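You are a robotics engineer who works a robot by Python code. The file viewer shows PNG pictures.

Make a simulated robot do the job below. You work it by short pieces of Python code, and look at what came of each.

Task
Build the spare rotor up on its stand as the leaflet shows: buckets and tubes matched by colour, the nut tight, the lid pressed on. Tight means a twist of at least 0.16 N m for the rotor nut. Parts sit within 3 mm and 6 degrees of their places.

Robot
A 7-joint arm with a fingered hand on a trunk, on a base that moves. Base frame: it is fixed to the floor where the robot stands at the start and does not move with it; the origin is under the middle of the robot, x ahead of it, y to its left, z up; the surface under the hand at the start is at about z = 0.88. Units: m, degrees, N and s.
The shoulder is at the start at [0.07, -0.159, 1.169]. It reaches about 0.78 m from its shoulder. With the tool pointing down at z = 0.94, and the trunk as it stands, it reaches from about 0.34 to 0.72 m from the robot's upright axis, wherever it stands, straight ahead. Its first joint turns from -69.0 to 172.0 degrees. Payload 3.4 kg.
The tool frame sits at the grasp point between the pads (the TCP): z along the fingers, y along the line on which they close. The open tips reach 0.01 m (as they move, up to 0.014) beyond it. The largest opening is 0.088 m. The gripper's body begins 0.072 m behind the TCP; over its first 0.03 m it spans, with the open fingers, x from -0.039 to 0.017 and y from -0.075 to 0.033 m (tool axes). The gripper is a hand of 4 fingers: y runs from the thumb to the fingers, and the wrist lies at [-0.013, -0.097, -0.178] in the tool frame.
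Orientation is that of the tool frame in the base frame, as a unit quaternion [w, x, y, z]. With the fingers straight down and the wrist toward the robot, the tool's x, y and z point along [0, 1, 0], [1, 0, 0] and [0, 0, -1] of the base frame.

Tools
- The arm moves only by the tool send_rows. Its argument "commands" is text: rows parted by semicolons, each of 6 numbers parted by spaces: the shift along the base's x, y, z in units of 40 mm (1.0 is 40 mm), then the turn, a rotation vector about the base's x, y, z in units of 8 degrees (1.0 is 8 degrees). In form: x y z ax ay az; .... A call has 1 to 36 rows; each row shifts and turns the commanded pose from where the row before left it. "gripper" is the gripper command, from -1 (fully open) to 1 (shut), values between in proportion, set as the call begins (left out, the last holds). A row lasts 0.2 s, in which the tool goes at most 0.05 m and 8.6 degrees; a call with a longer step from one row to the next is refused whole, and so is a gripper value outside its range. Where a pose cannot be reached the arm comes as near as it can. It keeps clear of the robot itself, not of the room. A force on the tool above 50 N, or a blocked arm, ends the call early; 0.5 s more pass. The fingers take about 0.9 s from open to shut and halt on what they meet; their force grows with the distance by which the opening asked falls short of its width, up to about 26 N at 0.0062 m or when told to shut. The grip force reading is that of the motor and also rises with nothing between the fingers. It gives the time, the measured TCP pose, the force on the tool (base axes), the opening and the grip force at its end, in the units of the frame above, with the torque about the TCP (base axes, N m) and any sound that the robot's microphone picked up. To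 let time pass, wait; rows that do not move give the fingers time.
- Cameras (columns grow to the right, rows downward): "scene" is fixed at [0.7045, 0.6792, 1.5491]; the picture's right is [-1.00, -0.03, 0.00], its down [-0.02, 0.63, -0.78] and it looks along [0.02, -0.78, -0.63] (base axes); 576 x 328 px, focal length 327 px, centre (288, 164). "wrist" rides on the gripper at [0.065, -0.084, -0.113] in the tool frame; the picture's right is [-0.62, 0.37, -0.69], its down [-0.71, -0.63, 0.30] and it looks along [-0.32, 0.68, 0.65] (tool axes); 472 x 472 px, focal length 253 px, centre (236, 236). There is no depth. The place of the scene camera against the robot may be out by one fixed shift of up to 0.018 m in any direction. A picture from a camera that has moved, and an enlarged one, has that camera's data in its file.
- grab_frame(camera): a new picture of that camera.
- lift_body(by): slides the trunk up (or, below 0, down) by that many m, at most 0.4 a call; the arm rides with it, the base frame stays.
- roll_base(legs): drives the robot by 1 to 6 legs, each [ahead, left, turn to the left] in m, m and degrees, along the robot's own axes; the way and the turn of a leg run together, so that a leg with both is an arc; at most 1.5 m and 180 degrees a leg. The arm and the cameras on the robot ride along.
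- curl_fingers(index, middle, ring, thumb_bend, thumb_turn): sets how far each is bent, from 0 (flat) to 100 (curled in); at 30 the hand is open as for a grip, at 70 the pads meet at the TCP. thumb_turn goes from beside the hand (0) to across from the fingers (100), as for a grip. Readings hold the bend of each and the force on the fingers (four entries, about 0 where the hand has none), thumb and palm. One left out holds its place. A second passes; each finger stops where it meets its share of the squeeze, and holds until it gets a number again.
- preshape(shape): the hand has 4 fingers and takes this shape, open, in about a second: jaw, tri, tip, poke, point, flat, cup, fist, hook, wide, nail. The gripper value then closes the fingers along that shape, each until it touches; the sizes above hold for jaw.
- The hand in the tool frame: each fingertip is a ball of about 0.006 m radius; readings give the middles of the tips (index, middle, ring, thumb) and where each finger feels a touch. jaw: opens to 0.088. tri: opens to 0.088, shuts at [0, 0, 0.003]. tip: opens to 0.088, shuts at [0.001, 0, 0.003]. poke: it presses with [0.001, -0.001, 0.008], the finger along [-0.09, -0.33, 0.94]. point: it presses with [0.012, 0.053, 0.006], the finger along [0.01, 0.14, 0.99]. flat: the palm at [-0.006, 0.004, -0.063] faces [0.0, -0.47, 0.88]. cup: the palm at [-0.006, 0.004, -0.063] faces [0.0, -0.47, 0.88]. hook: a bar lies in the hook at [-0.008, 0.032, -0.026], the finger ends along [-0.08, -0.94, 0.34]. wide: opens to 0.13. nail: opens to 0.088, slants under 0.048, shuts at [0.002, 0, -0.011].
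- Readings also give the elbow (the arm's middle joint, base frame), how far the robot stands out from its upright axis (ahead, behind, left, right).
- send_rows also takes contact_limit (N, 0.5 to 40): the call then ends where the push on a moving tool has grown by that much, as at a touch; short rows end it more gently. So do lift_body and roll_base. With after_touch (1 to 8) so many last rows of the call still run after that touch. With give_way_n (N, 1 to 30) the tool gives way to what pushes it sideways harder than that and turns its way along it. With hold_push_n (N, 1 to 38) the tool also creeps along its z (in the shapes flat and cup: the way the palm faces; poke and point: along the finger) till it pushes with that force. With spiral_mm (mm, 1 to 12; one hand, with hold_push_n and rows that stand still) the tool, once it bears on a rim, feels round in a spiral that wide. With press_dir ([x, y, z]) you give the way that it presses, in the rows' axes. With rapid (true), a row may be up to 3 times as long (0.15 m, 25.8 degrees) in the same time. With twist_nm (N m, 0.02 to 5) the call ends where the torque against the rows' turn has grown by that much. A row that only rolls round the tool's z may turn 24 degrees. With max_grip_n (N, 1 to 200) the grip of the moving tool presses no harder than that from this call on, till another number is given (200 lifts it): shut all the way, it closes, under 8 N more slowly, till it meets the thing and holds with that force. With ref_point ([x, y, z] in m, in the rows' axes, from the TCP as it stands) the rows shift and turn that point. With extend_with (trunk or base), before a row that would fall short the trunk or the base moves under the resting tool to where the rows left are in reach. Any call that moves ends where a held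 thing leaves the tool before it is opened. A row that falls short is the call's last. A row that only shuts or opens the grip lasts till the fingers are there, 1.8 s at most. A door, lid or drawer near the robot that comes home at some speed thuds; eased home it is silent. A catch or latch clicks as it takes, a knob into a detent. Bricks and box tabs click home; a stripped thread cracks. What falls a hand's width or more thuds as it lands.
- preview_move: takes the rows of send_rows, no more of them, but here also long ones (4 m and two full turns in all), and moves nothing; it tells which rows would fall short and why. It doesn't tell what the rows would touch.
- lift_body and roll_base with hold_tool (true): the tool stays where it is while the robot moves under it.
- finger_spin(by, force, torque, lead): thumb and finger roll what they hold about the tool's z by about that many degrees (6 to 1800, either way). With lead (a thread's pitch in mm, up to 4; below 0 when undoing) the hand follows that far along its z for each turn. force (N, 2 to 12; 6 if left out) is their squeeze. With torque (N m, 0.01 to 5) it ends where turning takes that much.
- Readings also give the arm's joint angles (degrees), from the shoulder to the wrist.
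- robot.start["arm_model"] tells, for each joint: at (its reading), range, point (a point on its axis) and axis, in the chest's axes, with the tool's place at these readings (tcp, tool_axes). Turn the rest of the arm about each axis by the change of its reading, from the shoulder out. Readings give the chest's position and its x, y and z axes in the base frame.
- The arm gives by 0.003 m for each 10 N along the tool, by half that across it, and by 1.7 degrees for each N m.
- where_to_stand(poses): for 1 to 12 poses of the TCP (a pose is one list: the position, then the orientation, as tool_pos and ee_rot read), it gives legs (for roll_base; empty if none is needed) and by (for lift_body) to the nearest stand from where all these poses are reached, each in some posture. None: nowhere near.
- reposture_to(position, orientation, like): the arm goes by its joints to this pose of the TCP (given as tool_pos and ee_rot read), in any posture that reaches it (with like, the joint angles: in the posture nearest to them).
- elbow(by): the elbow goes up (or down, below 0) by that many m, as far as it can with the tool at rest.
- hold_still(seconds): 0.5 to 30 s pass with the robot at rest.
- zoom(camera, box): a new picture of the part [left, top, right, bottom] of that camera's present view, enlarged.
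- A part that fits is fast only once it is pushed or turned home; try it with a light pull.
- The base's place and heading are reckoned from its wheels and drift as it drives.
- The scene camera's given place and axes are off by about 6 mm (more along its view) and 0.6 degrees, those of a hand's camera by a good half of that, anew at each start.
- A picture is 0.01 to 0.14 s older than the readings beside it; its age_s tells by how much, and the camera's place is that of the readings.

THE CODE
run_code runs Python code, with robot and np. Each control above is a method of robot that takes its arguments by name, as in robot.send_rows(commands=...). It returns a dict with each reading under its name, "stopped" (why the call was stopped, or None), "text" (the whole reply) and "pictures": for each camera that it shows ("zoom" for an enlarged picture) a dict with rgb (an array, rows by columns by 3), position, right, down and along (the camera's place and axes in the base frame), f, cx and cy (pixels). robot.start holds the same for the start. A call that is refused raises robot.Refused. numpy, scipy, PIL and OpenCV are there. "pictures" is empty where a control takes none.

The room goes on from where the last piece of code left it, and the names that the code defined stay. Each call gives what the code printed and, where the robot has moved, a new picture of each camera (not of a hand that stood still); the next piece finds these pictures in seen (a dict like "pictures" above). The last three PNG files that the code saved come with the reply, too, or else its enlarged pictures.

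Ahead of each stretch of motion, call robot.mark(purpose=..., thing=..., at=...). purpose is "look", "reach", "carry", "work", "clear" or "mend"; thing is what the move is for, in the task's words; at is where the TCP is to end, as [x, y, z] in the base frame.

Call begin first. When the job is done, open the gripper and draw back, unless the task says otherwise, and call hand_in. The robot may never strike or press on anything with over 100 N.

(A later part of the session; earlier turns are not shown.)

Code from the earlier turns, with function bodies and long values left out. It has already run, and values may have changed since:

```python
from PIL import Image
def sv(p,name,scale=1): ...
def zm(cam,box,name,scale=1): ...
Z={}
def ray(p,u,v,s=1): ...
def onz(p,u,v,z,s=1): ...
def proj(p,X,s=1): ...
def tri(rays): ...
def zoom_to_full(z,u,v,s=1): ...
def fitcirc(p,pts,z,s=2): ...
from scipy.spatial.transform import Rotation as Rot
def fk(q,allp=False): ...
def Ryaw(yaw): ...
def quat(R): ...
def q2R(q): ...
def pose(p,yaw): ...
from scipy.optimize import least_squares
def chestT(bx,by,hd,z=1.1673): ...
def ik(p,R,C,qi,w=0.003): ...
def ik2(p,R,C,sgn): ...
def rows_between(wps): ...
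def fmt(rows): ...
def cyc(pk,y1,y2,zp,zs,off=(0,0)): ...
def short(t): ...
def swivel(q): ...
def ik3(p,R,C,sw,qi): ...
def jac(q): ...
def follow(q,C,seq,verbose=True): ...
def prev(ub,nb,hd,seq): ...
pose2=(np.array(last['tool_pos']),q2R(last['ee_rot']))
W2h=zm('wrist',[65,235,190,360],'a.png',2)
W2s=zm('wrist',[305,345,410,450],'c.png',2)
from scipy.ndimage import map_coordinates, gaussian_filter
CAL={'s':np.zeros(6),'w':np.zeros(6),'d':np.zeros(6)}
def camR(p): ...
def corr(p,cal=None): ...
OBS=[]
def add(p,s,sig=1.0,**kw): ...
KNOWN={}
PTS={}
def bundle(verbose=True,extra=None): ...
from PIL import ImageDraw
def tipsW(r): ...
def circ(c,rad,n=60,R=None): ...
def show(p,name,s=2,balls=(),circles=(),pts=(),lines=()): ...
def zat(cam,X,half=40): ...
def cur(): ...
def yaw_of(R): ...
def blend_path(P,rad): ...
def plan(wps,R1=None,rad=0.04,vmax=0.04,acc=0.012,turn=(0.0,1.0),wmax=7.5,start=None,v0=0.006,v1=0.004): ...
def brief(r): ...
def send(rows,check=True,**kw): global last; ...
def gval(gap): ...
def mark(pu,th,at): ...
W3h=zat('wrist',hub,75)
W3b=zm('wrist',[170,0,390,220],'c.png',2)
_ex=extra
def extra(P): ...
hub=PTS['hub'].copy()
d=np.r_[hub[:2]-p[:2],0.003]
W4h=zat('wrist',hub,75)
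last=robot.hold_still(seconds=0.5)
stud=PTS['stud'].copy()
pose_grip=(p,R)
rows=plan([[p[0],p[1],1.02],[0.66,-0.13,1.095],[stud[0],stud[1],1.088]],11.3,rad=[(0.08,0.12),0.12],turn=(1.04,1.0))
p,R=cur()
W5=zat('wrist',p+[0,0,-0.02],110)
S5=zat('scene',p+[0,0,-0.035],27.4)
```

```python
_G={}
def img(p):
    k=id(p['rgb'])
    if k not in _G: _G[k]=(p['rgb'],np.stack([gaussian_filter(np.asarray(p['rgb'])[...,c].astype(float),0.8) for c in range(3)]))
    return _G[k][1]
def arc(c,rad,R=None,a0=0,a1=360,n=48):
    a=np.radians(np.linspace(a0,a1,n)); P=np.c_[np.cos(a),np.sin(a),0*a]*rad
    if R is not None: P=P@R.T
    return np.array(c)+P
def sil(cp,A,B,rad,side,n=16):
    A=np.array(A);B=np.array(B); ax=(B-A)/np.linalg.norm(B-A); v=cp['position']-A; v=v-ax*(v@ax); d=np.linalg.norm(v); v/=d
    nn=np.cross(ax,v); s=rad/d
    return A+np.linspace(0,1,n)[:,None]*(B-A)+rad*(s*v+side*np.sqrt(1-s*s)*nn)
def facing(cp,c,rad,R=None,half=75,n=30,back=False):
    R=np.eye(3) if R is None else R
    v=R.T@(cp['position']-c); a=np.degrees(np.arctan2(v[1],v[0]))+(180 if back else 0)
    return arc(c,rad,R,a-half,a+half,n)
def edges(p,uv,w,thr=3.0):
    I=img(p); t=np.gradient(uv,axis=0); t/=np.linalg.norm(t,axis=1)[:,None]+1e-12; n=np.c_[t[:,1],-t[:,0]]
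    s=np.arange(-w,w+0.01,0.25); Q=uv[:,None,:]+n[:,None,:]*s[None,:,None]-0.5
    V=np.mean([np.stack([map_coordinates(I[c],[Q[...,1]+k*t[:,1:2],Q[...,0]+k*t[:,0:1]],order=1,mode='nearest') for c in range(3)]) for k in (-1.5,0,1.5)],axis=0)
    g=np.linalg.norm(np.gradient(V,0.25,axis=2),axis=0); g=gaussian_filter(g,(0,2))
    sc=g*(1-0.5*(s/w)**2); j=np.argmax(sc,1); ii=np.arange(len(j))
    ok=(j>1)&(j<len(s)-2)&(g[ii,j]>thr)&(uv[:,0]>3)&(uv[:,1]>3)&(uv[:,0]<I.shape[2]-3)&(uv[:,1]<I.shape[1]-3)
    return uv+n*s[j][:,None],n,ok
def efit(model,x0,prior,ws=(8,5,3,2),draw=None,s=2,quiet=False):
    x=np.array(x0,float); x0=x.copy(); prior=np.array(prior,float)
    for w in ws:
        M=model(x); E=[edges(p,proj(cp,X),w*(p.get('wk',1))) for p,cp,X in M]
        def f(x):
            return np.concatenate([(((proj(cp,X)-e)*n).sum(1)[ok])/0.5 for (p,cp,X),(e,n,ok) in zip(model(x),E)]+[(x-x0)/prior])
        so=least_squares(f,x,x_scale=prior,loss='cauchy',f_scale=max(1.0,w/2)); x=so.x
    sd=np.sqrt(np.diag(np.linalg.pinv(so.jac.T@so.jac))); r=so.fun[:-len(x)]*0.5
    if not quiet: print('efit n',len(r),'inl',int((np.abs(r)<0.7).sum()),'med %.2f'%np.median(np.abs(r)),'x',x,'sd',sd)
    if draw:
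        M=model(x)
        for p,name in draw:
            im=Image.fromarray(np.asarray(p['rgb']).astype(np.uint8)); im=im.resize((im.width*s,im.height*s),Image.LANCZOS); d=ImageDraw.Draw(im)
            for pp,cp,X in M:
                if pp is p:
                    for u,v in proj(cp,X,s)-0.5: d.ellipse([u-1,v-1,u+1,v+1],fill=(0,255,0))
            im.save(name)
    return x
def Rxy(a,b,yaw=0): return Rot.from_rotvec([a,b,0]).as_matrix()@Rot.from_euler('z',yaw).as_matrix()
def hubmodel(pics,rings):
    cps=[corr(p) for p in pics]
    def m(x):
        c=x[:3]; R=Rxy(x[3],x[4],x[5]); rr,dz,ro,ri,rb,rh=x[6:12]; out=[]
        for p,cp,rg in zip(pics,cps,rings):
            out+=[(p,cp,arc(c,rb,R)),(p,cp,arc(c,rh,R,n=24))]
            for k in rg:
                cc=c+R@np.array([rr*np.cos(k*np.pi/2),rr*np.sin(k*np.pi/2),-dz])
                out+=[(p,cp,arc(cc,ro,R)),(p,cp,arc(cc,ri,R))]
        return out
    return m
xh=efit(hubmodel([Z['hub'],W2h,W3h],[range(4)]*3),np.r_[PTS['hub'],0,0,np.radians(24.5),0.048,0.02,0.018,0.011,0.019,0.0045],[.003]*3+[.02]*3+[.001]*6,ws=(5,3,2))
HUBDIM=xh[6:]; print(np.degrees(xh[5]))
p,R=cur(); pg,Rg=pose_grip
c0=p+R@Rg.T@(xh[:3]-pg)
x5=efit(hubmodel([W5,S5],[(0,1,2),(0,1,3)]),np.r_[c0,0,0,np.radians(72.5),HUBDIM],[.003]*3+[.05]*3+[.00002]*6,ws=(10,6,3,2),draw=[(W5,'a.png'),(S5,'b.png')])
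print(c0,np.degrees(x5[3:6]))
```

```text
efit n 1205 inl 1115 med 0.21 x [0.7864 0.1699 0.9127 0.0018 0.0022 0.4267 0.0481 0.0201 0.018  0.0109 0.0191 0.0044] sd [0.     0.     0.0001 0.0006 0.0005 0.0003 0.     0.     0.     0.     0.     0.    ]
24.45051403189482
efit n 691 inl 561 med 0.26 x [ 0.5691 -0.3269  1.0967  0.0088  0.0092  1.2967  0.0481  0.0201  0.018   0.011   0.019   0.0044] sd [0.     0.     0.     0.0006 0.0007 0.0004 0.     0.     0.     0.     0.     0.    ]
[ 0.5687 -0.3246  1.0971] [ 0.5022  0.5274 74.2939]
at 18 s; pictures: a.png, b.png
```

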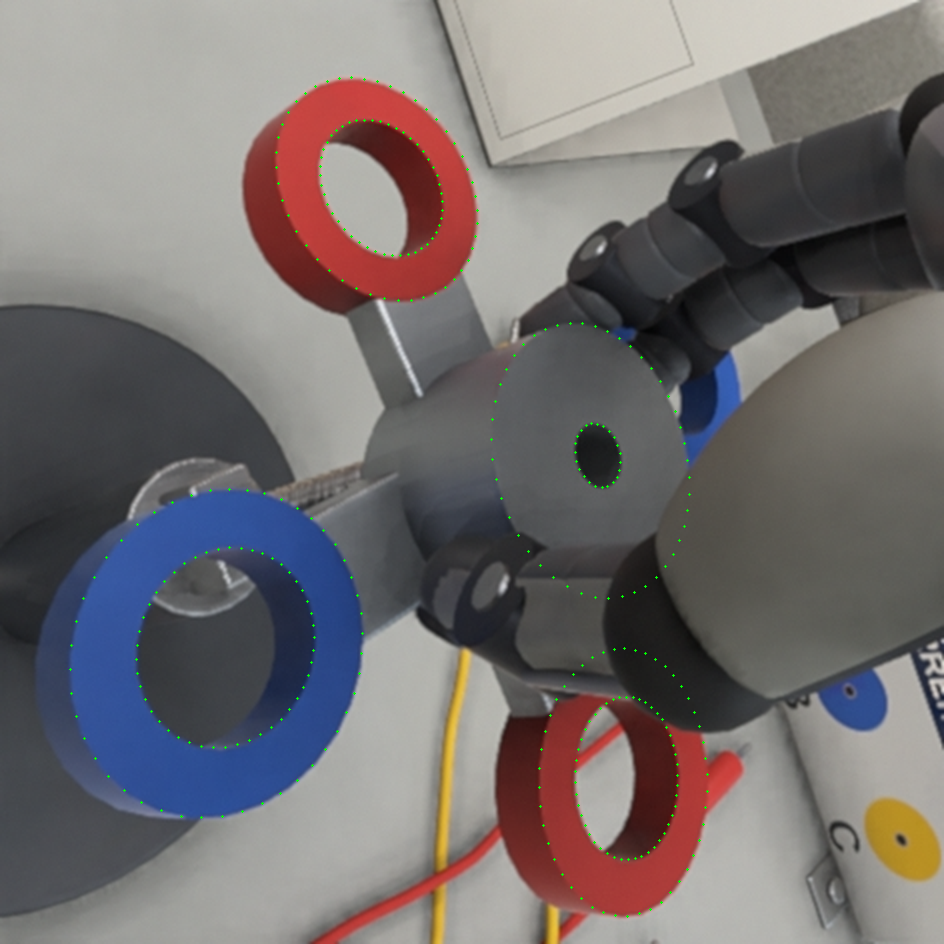

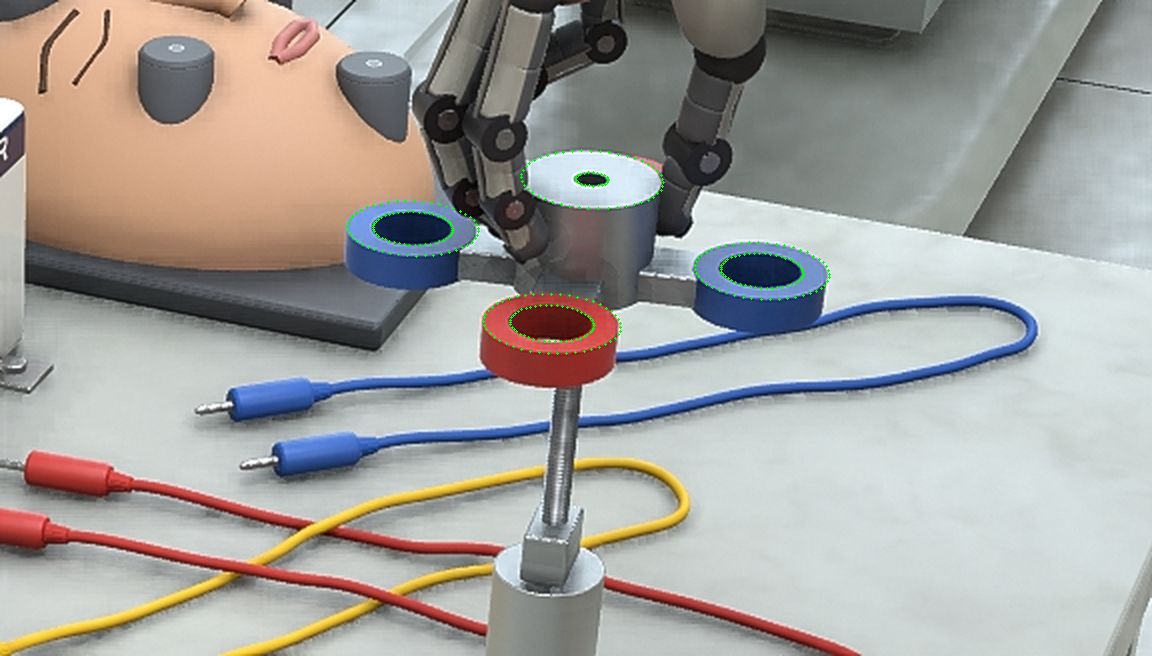

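```python
W5s=zm('wrist',[5,240,170,405],'c.png',2)
S5s=zat('scene',np.r_[stud[:2],0.96],34)
def standmodel(pics,parts):
    cps=[corr(p) for p in pics]
    def m(x):
        cx,cy,zb,rb,zc,rc,zs,rs=x[:8]; out=[]
        for p,cp,pa in zip(pics,cps,parts):
            if 'b' in pa: out+=[(p,cp,facing(cp,np.array([cx,cy,zb]),rb,back=True,half=70,n=40)),(p,cp,facing(cp,np.array([cx,cy,zb-x[8]]),rb,half=70,n=40))]
            if 'c' in pa: out+=[(p,cp,sil(cp,[cx,cy,0.905],[cx,cy,zc-0.004],rc,sd)) for sd in (1,-1)]
            if 't' in pa: out+=[(p,cp,facing(cp,np.array([cx,cy,zc]),rc,back=True,half=85))]
            if 's' in pa: out+=[(p,cp,sil(cp,[cx,cy,0.998],[cx,cy,zs-0.004],rs,sd)) for sd in (1,-1)]
        return out
    return m
xs=efit(standmodel([W5s,Z['stand'],W2s,S5s],['bt','bcts','bct','bct']),[0.570,-0.3244,0.894,0.07,0.9794,0.015,1.0476,0.004,0.012],[.003,.003,.003,.003,.002,.001,.0001,.0005,.003],ws=(10,6,3,2),draw=[(W5s,'a.png'),(Z['stand'],'b.png')])
```

```text
efit n 504 inl 385 med 0.29 x [ 0.5704 -0.3216  0.8963  0.0736  0.9809  0.0158  1.0476  0.0022  0.0171] sd [0.     0.0001 0.0001 0.0001 0.0001 0.     0.0001 0.0001 0.0001]
at 18 s; pictures: c.png, a.png, b.png
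```

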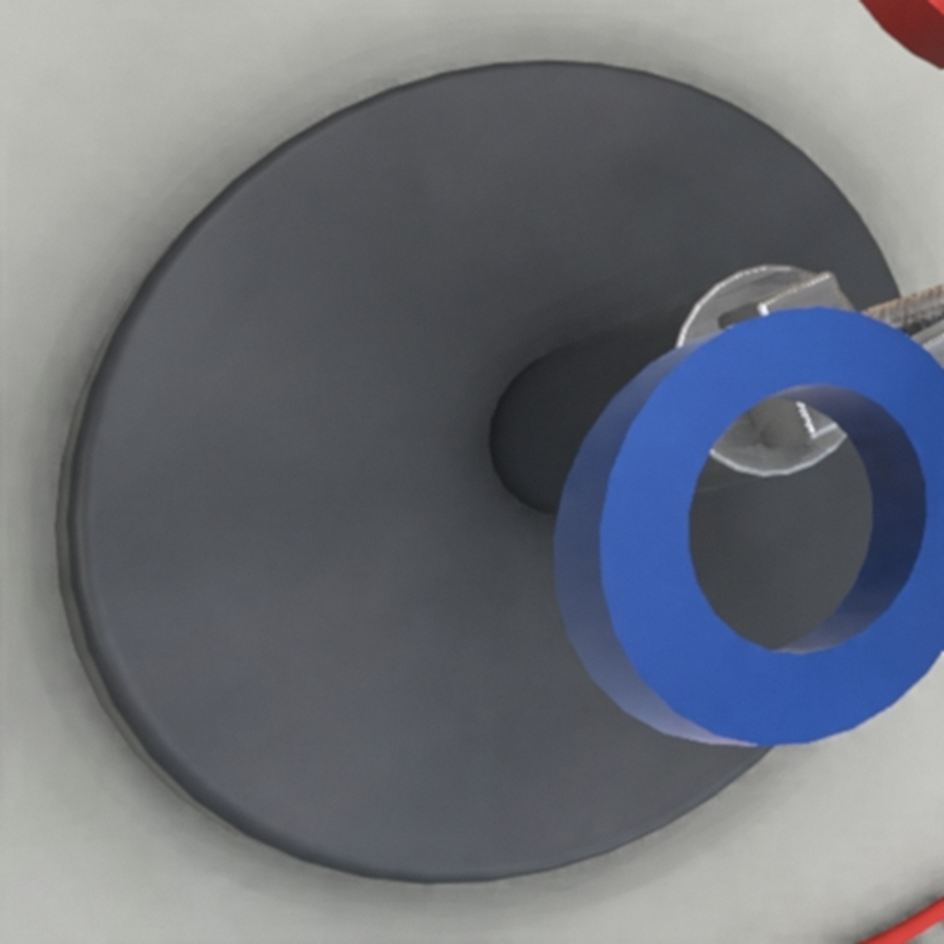

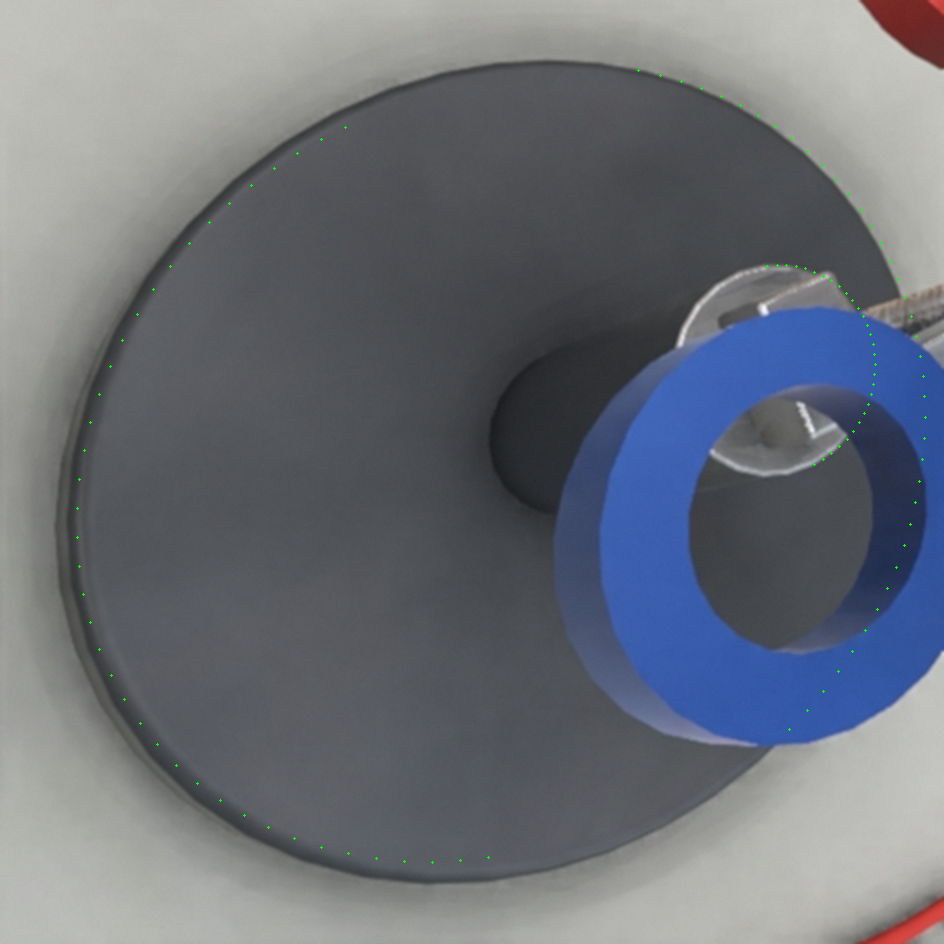

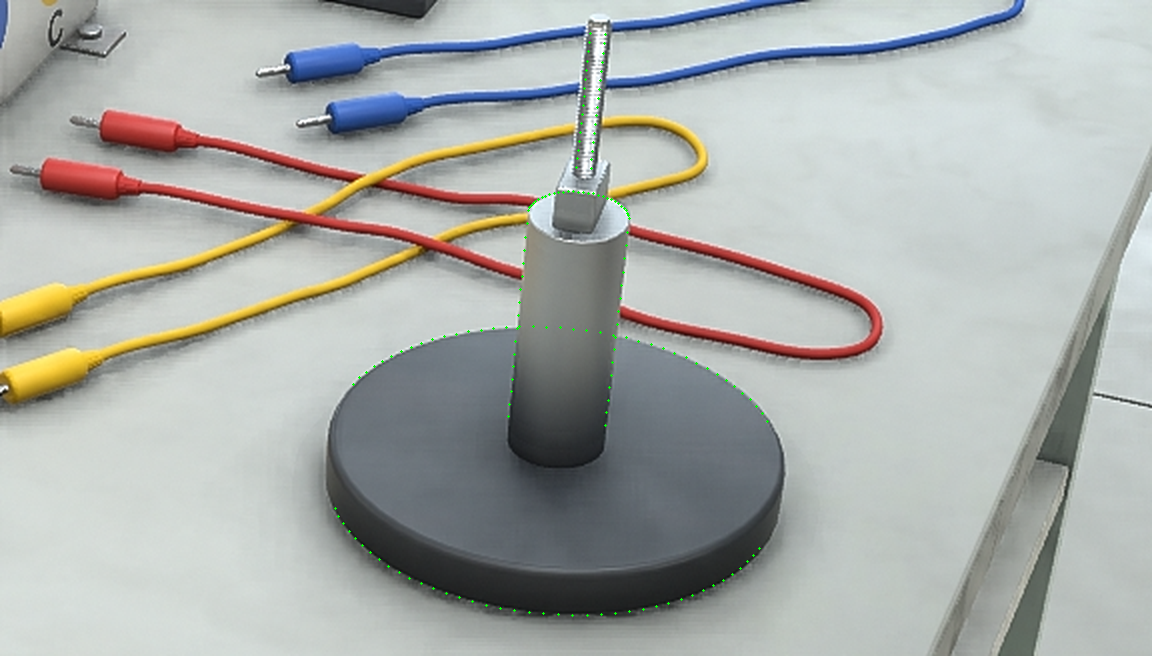

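```python
def obs_circ(p,name,c,rads,arcs=None,sig=0.7,ws=(10,6,3,2),R=None,draw=None,addit=True):
    cp=corr(p); v=c-cp['position']; v/=np.linalg.norm(v); e1=np.cross(v,[0,0,1.]); e1/=np.linalg.norm(e1); e2=np.cross(v,e1)
    arcs=arcs or [(0,360)]
    def m(x):
        cc=c+e1*x[0]+e2*x[1]
        return [(p,cp,arc(cc,rd*(1+x[2]),R,a0,a1,max(8,int((a1-a0)/7)))) for rd in rads for a0,a1 in arcs]
    x=efit(m,[0,0,0],[.004,.004,.01],ws=ws,quiet=True,draw=[(p,draw)] if draw else None)
    u,v_=proj(cp,c+e1*x[0]+e2*x[1])[0]; print(name,x,u*2,v_*2)
    if addit: OBS.append((p,name,u,v_,sig))
    return u,v_
W5t=zm('wrist',[0,0,190,190],'c.png',2)
obs_circ(W5s,'col',np.array([0.5704,-0.3216,0.9809]),[0.0158],arcs=[(30,150),(190,310)],ws=(4,3,2),draw='a.png')
add(W5s,2,sig=2,k1=(762,309),k2=(828,273),k4=(812,436))
R5=Rxy(*x5[3:6]); 
def ringc(x,k): return x[:3]+Rxy(*x[3:6])@np.array([0.0481*np.cos(k*np.pi/2),0.0481*np.sin(k*np.pi/2),-0.0201])
for pp in (W5,S5):
    obs_circ(pp,'h5',x5[:3],[0.0044,0.019],R=R5,ws=(3,2))
    for k in (0,1): obs_circ(pp,'h5r%d'%k,ringc(x5,k),[0.011,0.018],R=R5,ws=(3,2))
obs_circ(W5t,'washer',PTS['washer'],[0.0044,0.0143],draw='b.png')
```

```text
col [-0.0002  0.0008  0.0141] 776.9699931879768 367.8321535378799
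h5 [-0.      0.      0.0005] 598.6691886202232 455.58519039807175
h5r0 [-0.      0.0002 -0.0042] 383.7750617741083 188.07059200485824
h5r1 [-0.      0.0001 -0.0018] 231.04961199305757 644.784036746833
h5 [-0.0006 -0.0001 -0.004 ] 590.643056456355 179.52268627476815
h5r0 [-0.0006 -0.0002 -0.0091] 550.4725086222379 322.9148426414432
h5r1 [-0.0006 -0.0001 -0.009 ] 760.2081641873353 270.3809798720026
washer [-0.002  -0.0003 -0.0307] 547.3427588351017 406.8238020733247
at 18 s; pictures: c.png, a.png, b.png
```

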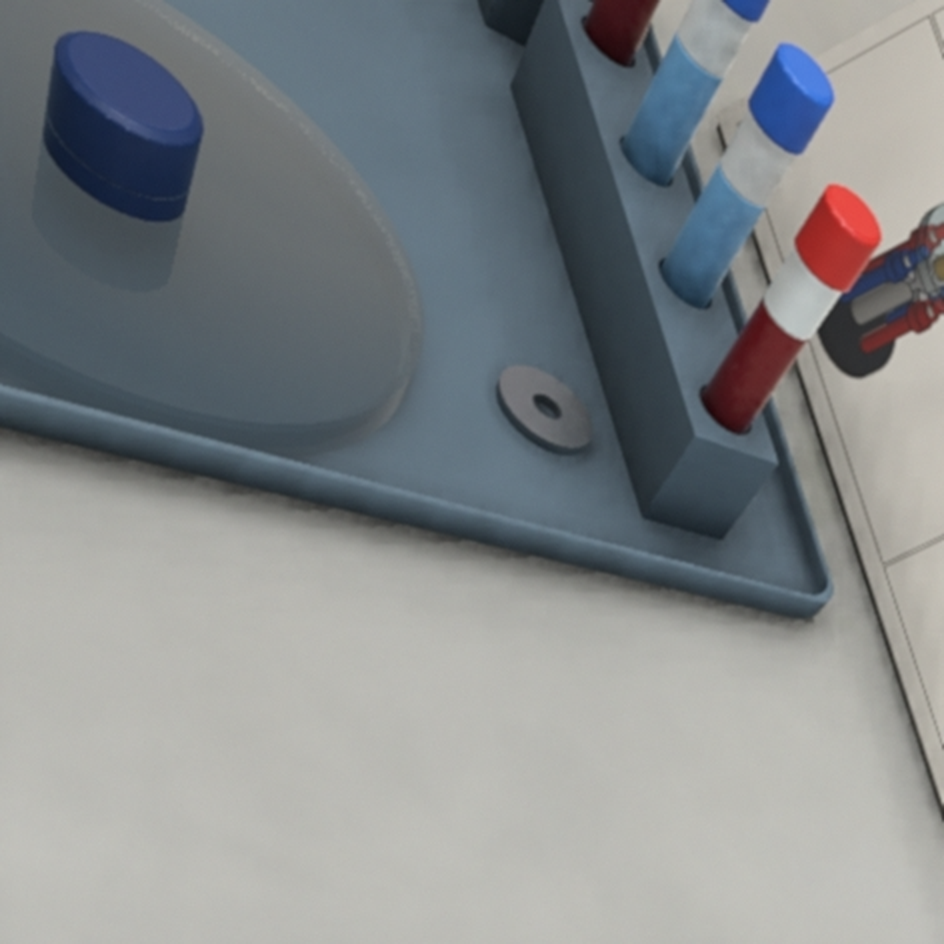

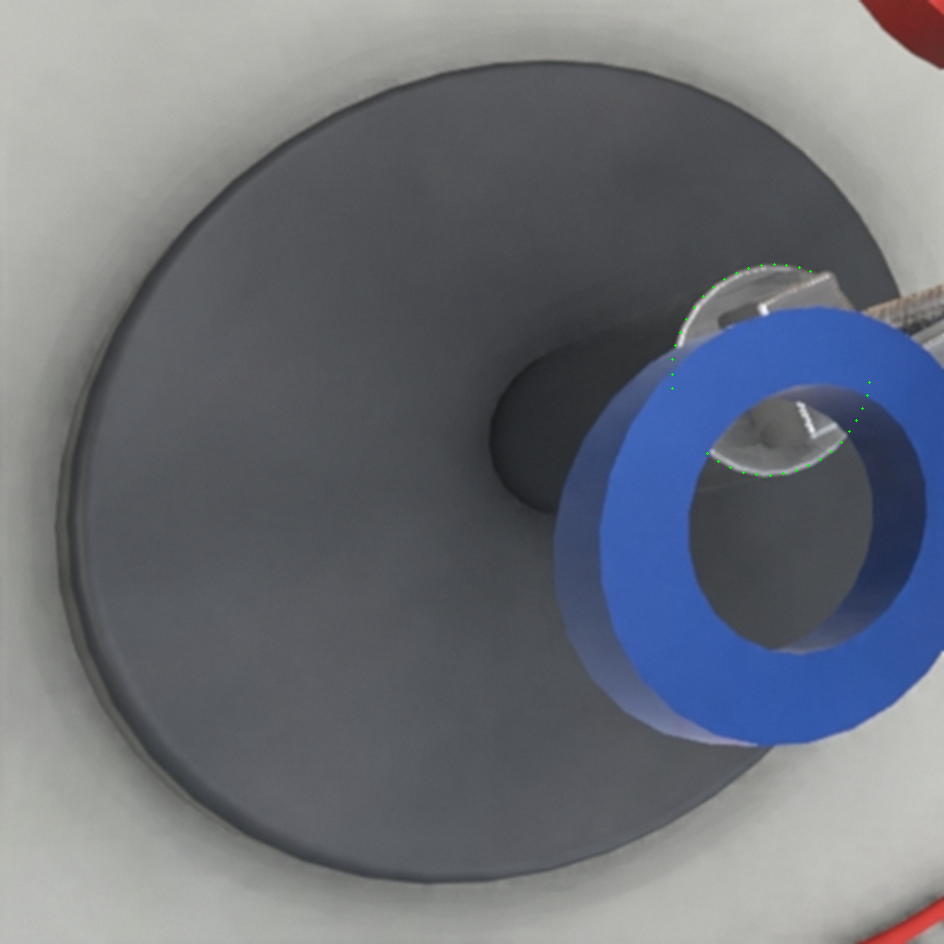

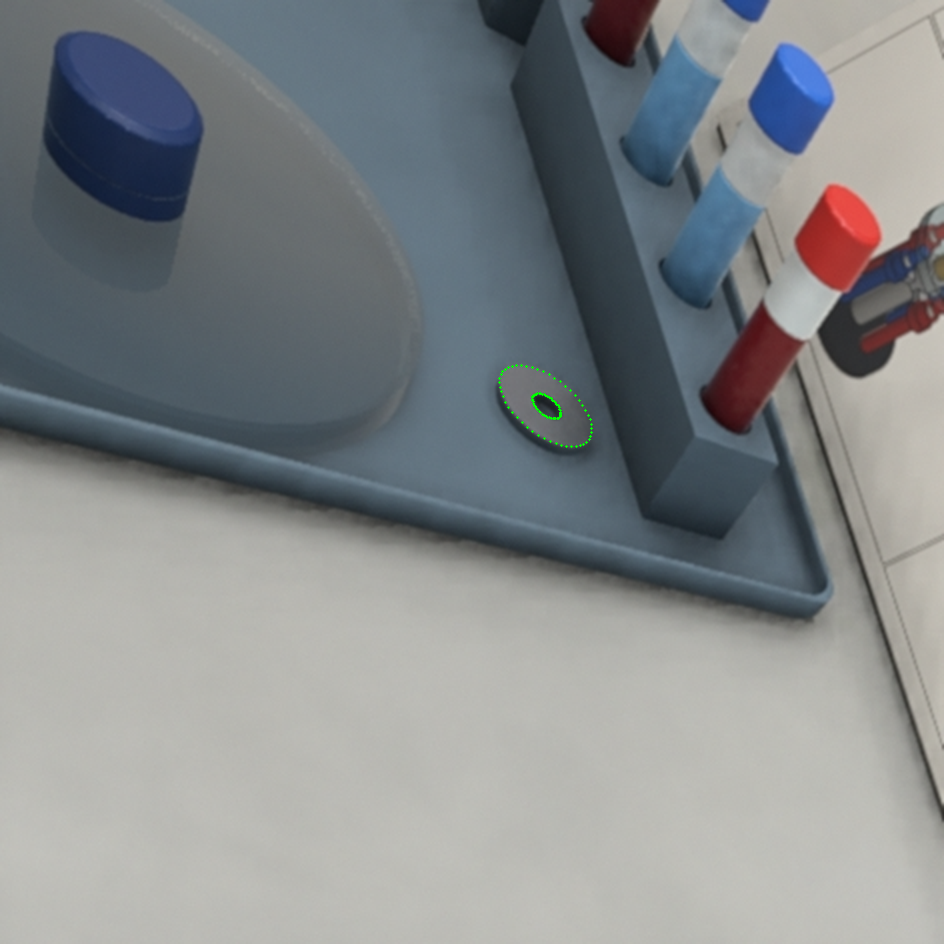

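```python
add(W5t,2,sig=1.5,knob=(127,85),t4=(853,215),t3=(807,74),r2ftr=(695,432),r2fbr=(645,516),r2fbl=(512,86))
def pkey(p): return tuple(np.round(p['position'],4))
def iswrist(p): o=p['position']; return not(abs(o[2]-1.549)<0.003 and abs(o[1]-0.679)<0.003)
CAL['p']={}
def corr(p,cal=None):
    cal=cal or CAL
    if '_R' not in p: p['_R']=camR(p); p['_k']=pkey(p)
    R=p['_R']; o=np.array(p['position'],float)
    kind='w' if iswrist(p) else 's'
    c=cal[kind]
    o=o+R@c[:3]; R=R@Rot.from_rotvec(c[3:]).as_matrix()
    if kind=='w':
        if p['_k'] in cal['p']:
            c=cal['p'][p['_k']]; o=o+c[:3]; R=Rot.from_rotvec(c[3:]).as_matrix()@R
        if p.get('ep')==0:
            D=Rot.from_rotvec(cal['d'][3:]).as_matrix(); c0=np.array([0.4,0,1.0]); o=D@(o-c0)+c0+cal['d'][:3]; R=D@R
    return dict(position=o,right=R[:,0],down=R[:,1],along=R[:,2],f=p['f'],cx=p['cx'],cy=p['cy'],rgb=p.get('rgb'))
def bundle(verbose=True,extra=None,showp=()):
    names=sorted({o[1] for o in OBS})
    names=[n for n in names if sum(o[1]==n for o in OBS)>=2 or n in KNOWN]
    ob=[o for o in OBS if o[1] in names]
    X0=[KNOWN[n][0] if n in KNOWN else PTS[n] if n in PTS else tri([ray(corr(o[0]),o[2],o[3]) for o in ob if o[1]==n])[0] for n in names]
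    idx={n:i for i,n in enumerate(names)}
    pics={}
    for o in ob: pics.setdefault(id(o[0]),(o[0],[]))[1].append(o)
    keys=sorted({pkey(p) for p,_ in pics.values() if iswrist(p)}); nk=18+6*len(keys)
    pre=[(p,[idx[o[1]] for o in os_],np.array([[o[2],o[3]] for o in os_]),np.array([[o[4]] for o in os_]),os_) for p,os_ in pics.values()]
    def mk(x): return {'s':x[:6],'w':x[6:12],'d':x[12:18],'p':{k:x[18+6*i:24+6*i] for i,k in enumerate(keys)}}
    def f(x,ret=False):
        cal=mk(x); X=x[nk:].reshape(-1,3); res=[];nm=[]
        for p,ii,uv,sg,os_ in pre:
            e=(proj(corr(p,cal),X[ii])-uv)/sg; res.append(e.ravel())
            if ret: nm+=[(o[1],np.round(ee,1)) for o,ee in zip(os_,e)]
        if ret: return nm
        res+= [x[:3]/0.012,x[3:6]/0.010,x[6:9]/0.003,x[9:12]/0.006,x[12:18]/np.array([.01,.01,.001,.002,.002,.012]),(x[18:nk].reshape(-1,6)/np.array([.0005]*3+[.0015]*3)).ravel()]
        for n in names:
            if n in KNOWN: res.append((X[idx[n]]-KNOWN[n][0])/KNOWN[n][1])
        if extra: res.append(extra({n:X[idx[n]] for n in names}))
        return np.concatenate(res)
    x0=np.r_[CAL['s'],CAL['w'],CAL['d'],np.ravel([CAL['p'].get(k,np.zeros(6)) for k in keys]),np.ravel(X0)]
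    s=least_squares(f,x0,x_scale=0.001,loss='soft_l1',f_scale=2,max_nfev=15)
    x=s.x; CAL.update(mk(x))
    sd=np.sqrt(np.diag(np.linalg.pinv(s.jac.T@s.jac)))
    for n in names: PTS[n]=x[nk:].reshape(-1,3)[idx[n]]
    if verbose:
        print('cost',s.cost,'n',len(s.fun)); print('s',CAL['s'],'w',CAL['w'],'d',CAL['d']); 
        for k in keys: print(np.array(k),CAL['p'][k])
        print('big',[(n,e) for n,e in f(x,True) if np.abs(e).max()>2])
    for n in showp: print(n,PTS[n],sd[nk+3*idx[n]:nk+3+3*idx[n]])
_ex2=extra
def extra(P):
    return np.r_[_ex2(P),(np.linalg.norm(P['redL']-P['redR'])-np.linalg.norm(P['h5r0']-P['h5r1'])*np.sqrt(2))/0.0002]
bundle(extra=extra,showp=['col','stud','k1','k2','k4','h5','h5r0','h5r1','washer','knob','hub'])
x5=efit(hubmodel([W5,S5],[(0,1,2),(0,1,3)]),np.r_[PTS['h5'],x5[3:6],HUBDIM],[.003]*3+[.05]*3+[.00002]*6,ws=(4,3,2)); print(np.degrees(x5[3:6]))
for a,b in (('k1','k4'),('k2','k1')):
    d=PTS[a]-PTS[b]; print(np.degrees(np.arctan2(d[1],d[0])),np.linalg.norm(d))
```

```text
cost 22.87947793027046 n 291
s [-0.0015  0.0068  0.0051  0.0024 -0.0054 -0.0013] w [ 0.0003 -0.0007 -0.0035  0.006   0.0034  0.0048] d [-0.0014 -0.0003  0.0008 -0.0011 -0.0003  0.0064]
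[ 0.283  -0.4241  1.2066] [-0.      0.0002  0.0001  0.0003 -0.0002  0.0005]
[0.3925 0.0398 1.2118] [ 0.     -0.0002  0.0001 -0.0007 -0.     -0.0002]
[ 0.4742 -0.277   1.2022] [-0.     -0.0001 -0.0002 -0.     -0.     -0.0004]
[0.7265 0.3042 1.2122] [-0.     -0.0001 -0.0002  0.0005  0.0002 -0.0002]
[0.76   0.2685 1.0455] [ 0.      0.0002  0.0002 -0.0001 -0.0003  0.0003]
big [('k1', array([ 2.8, -1. ]))]
col [ 0.5703 -0.3214  0.9798] [0.0012 0.0009 0.0011]
stud [ 0.5703 -0.3214  1.0481] [0.0012 0.0009 0.001 ]
k1 [ 0.5674 -0.31    0.9948] [0.0012 0.001  0.001 ]
k2 [ 0.5794 -0.313   0.9944] [0.0012 0.0009 0.001 ]
k4 [ 0.5613 -0.3297  0.9947] [0.0012 0.001  0.001 ]
h5 [ 0.5695 -0.3273  1.0958] [0.0012 0.0009 0.0011]
h5r0 [ 0.5822 -0.2806  1.0761] [0.0011 0.0009 0.001 ]
h5r1 [ 0.5229 -0.314   1.0761] [0.0012 0.0009 0.0012]
washer [ 0.7886 -0.042   0.8864] [0.0008 0.001  0.0011]
knob [0.7    0.0174 0.92  ] [0.0008 0.0011 0.0011]
hub [0.7865 0.1698 0.9127] [0.0006 0.0013 0.0017]
efit n 691 inl 647 med 0.23 x [ 0.5694 -0.3273  1.0958  0.0097  0.0092  1.2959  0.0482  0.0201  0.018   0.011   0.0191  0.0044] sd [0.     0.     0.     0.0005 0.0006 0.0004 0.     0.     0.     0.     0.     0.    ]
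[ 0.5561  0.5251 74.2487]
72.77118424453492 0.020559005574651575
-14.036413150312216 0.012351350748252355
at 18 s; pictures: none, as the robot has not moved
```

```python
ST=PTS['stud'][:2].copy(); KEYYAW=72.9
def hold_frame(c,Ro):
    p,R=cur(); return (R.T@(c-p),R.T@Ro)
def obj_now(H):
    p,R=cur(); return p+R@H[0],R@H[1]
def tcp_for(H,c,Ro):
    R=Ro@H[1].T; return np.array(c)-R@H[0],R
Hh=hold_frame(x5[:3],Rxy(*x5[3:6]))
pt,Rt=tcp_for(Hh,[*ST,1.081],Rxy(0,0,np.radians(KEYYAW))); print(pt)
mark('carry','rotor hub',[pt[0],pt[1],1.003])
send(plan([pt],Rt,vmax=0.008))
c,Ro=obj_now(Hh); print(c,c[:2]-ST,Rot.from_matrix(Ro).as_euler('xyz',degrees=True))
p,R=cur()
W6=zat('wrist',p+[0,0,-0.02],110); S6=zat('scene',p+[0,0,-0.035],27.4)
x6=efit(hubmodel([W6,S6],[(0,1,2),(0,1,3)]),np.r_[c,0,0,np.radians(KEYYAW),HUBDIM],[.003]*3+[.05]*3+[.00002]*6,ws=(6,3,2),draw=[(W6,'a.png'),(S6,'b.png')]); print(x6[:2]-ST,np.degrees(x6[3:6]))
```

```text
[ 0.5707 -0.3185  1.0748]
t 19.4 pos [ 0.5714 -0.3186  1.0757] yaw 10.1 zax [ 0.0133 -0.0059] F [-0.1, -0.3, -1.7] T [-0.02, 0.01, 0.0] gap 0.0258 ff [9.7, 10.6, 0.0, 0.0, 18.7, 0.0] q [144.8, 104.8, 74.0, 67.8, -86.9, -95.7, -50.2] stop: None
    touch: [[0.0063, 0.0147, 0.0031], [-0.0062, 0.0175, 0.0029], -, [-0.0007, -0.02, 0.0034]] | joints allow a turn about the tool's z of: [130.0, -40.0]
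[ 0.571  -0.3216  1.0819] [ 0.0007 -0.0002] [ 0.1306 -0.1706 73.1919]
efit n 585 inl 411 med 0.36 x [ 0.5704 -0.3208  1.0811  0.0151 -0.0031  1.2724  0.0484  0.0201  0.018   0.0107  0.0191  0.0044] sd [0.     0.     0.     0.0009 0.0009 0.0008 0.     0.     0.     0.     0.     0.    ]
[0.     0.0006] [ 0.865  -0.1752 72.9005]
at 19 s; pictures: scene, wrist, a.png, b.png
```

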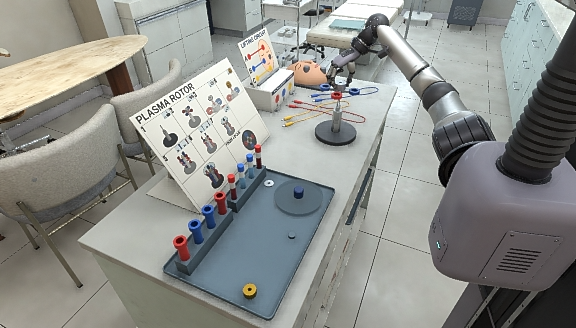

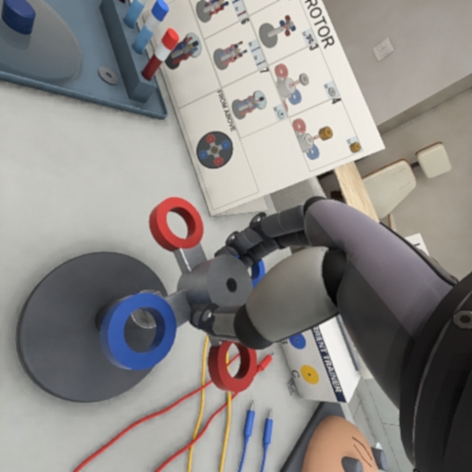

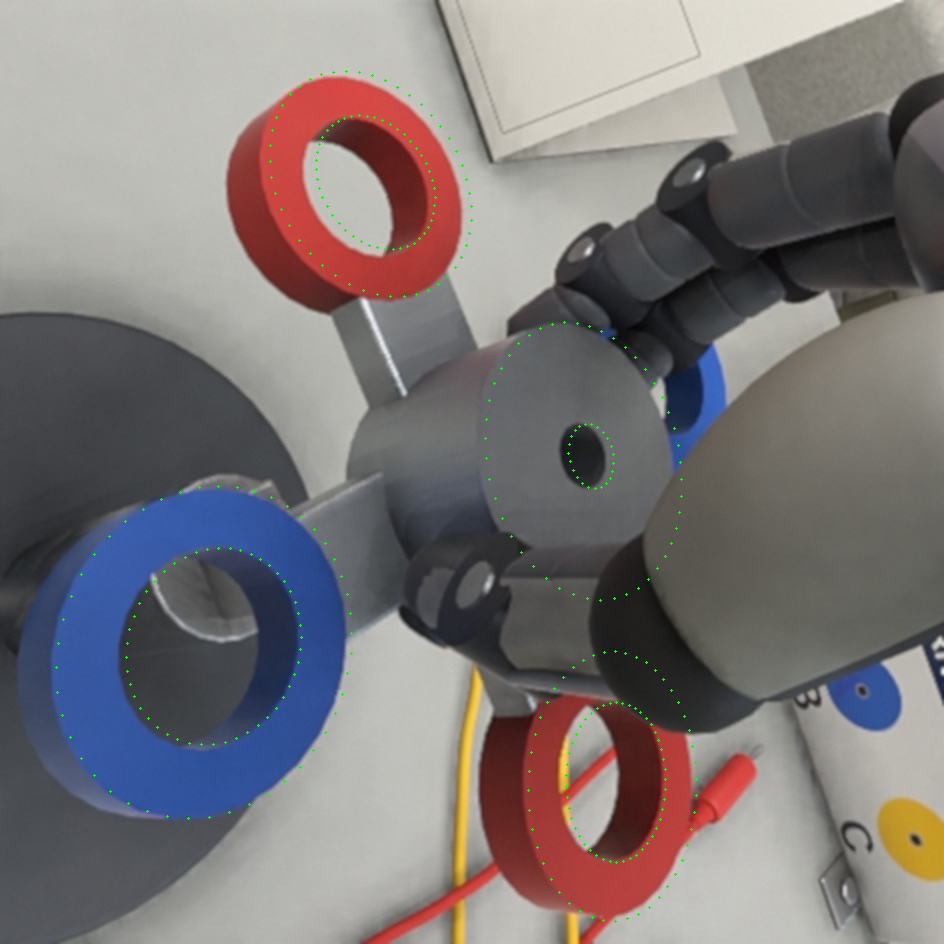

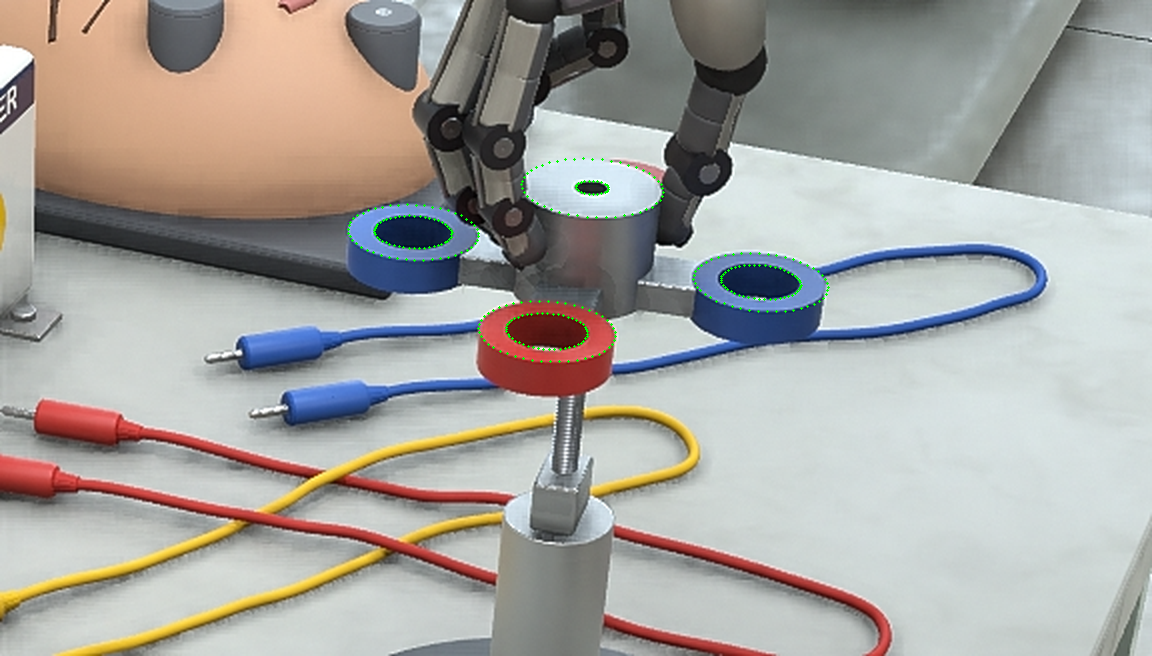

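```python
for pics,rg in (([W6],[(0,1,2)]),([S6],[(0,1,3)]),([W6,S6],[(0,1,2),(0,1,3)])):
    x6=efit(hubmodel(pics,rg),np.r_[c,0,0,np.radians(KEYYAW),HUBDIM],[.003]*3+[.05]*3+[.00002]*6,ws=(14,10,6,3,2),draw=[(W6,'a.png')] if len(pics)==2 else None); print(x6[:2]-ST,x6[2],np.degrees(x6[3:6]))
for W in (W5,W6):
    print(W['position'],W['along'],W['f'],W['cx'],W['cy'])
p,R=cur(); print(R.T@(W6['position']-p),R.T@camR(W6))
print(pose2[1].T@(W2h['position']-pose2[0]),pose2[1].T@camR(W2h))
```

```text
efit n 333 inl 312 med 0.05 x [ 0.5702 -0.3202  1.0798  0.0074  0.0013  1.2791  0.0481  0.0201  0.018   0.011   0.0191  0.0044] sd [0.     0.     0.0001 0.0006 0.0012 0.0005 0.     0.     0.     0.     0.     0.    ]
[-0.0001  0.0012] 1.0798400756700297 [ 0.4268  0.0737 73.2856]
efit n 360 inl 338 med 0.02 x [ 0.5705 -0.3234  1.0801  0.0094 -0.0021  1.2788  0.0481  0.0201  0.018   0.0109  0.0191  0.0044] sd [0.0001 0.0008 0.0004 0.001  0.0008 0.0013 0.     0.     0.     0.     0.     0.    ]
[ 0.0001 -0.002 ] 1.08005608822751 [ 0.5395 -0.1193 73.2695]
efit n 634 inl 429 med 0.29 x [ 0.5692 -0.3197  1.0812  0.0074 -0.0007  1.279   0.0476  0.0201  0.0178  0.0109  0.0188  0.0044] sd [0.     0.     0.0001 0.0006 0.0009 0.0005 0.     0.     0.     0.     0.     0.    ]
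[-0.0012  0.0018] 1.0811708216814382 [ 0.4233 -0.041  73.2803]
[ 0.4742 -0.277   1.2022] [ 0.7363 -0.1849 -0.651 ] 542.0 305.7 121.0
[ 0.4755 -0.2686  1.1845] [ 0.7387 -0.2032 -0.6426] 542.0 300.4 122.5
[ 0.0652 -0.0843 -0.1104] [[-0.6201 -0.7141 -0.3248]
 [ 0.3679 -0.6304  0.6836]
 [-0.6929  0.3044  0.6536]]
[ 0.0645 -0.0842 -0.1133] [[-0.6189 -0.7154 -0.3243]
 [ 0.3687 -0.6291  0.6844]
 [-0.6936  0.304   0.6531]]
at 19 s; pictures: a.png
```

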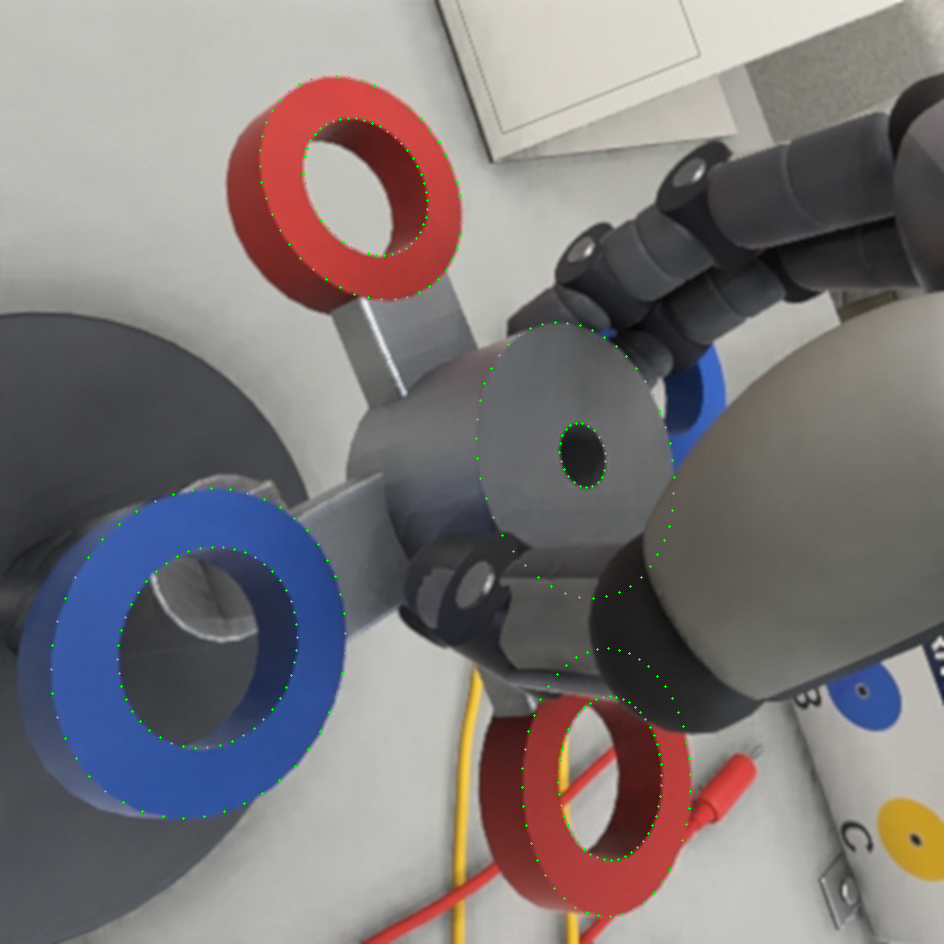

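```python
g=robot.grab_frame(camera='wrist'); print(g.keys()); print(g.get('tool_pos'),g['pictures']['wrist']['position'])
W6s=zm('wrist',[10,240,185,415],'c.png',2)
def discsil(cp,c,rb,rho,a0,a1,n=50):
    v=cp['position']-c; a=np.arctan2(v[1],v[0])+np.pi+np.radians(np.linspace(a0,a1,n)); er=np.c_[np.cos(a),np.sin(a),0*a]
    V=cp['position']-(c+er*rb); ph=np.maximum(0,np.arctan2(-(er*V).sum(1),V[:,2]))
    return c+er*(rb-rho+rho*np.cos(ph))[:,None]+np.outer(-rho+rho*np.sin(ph),[0,0,1])
def m2(pics):
    cps=[corr(p) for p in pics]
    def m(x):
        out=[]
        for p,cp in zip(pics,cps):
            out.append((p,cp,discsil(cp,np.r_[x[:2],x[2]],x[3],0.002,-110 if iswrist(p) else -80,110 if iswrist(p) else 80,70)))
            if iswrist(p): out.append((p,cp,arc(np.r_[x[:2],x[4]],x[5])))
        return out
    return m
xd=efit(m2([W5s,Z['stand']]),[*ST,0.896,0.074,0.9798,0.016],[.0001,.0001,.003,.002,.0003,.0005],ws=(6,3,2),draw=[(W5s,'a.png')])
xe=efit(m2([W6s]),xd,[.003,.003,1e-5,1e-5,1e-5,1e-5],ws=(8,4,2),draw=[(W6s,'b.png')]); print(xe[:2]-xd[:2])
xf=efit(m2([W6s]),xd,[.003,.003,.003,1e-5,.003,1e-5],ws=(8,4,2)); print(xf-xd)
```

```text
dict_keys(['stopped', 'text', 'taken', 'pictures'])
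None [ 0.4755 -0.2686  1.1845]
efit n 147 inl 139 med 0.23 x [ 0.5699 -0.3212  0.8952  0.0751  0.9805  0.016 ] sd [0.0001 0.     0.0001 0.0001 0.0002 0.    ]
efit n 87 inl 79 med 0.22 x [ 0.5688 -0.3203  0.8952  0.0746  0.9805  0.016 ] sd [0.0001 0.     0.     0.     0.     0.    ]
[-0.0012  0.0009]
efit n 86 inl 83 med 0.02 x [ 0.5693 -0.3206  0.8935  0.0751  0.9794  0.016 ] sd [0.0001 0.0001 0.0001 0.     0.0002 0.    ]
[-0.0007  0.0007 -0.0017  0.     -0.001  -0.    ]
at 19 s; pictures: c.png, a.png, b.png
```

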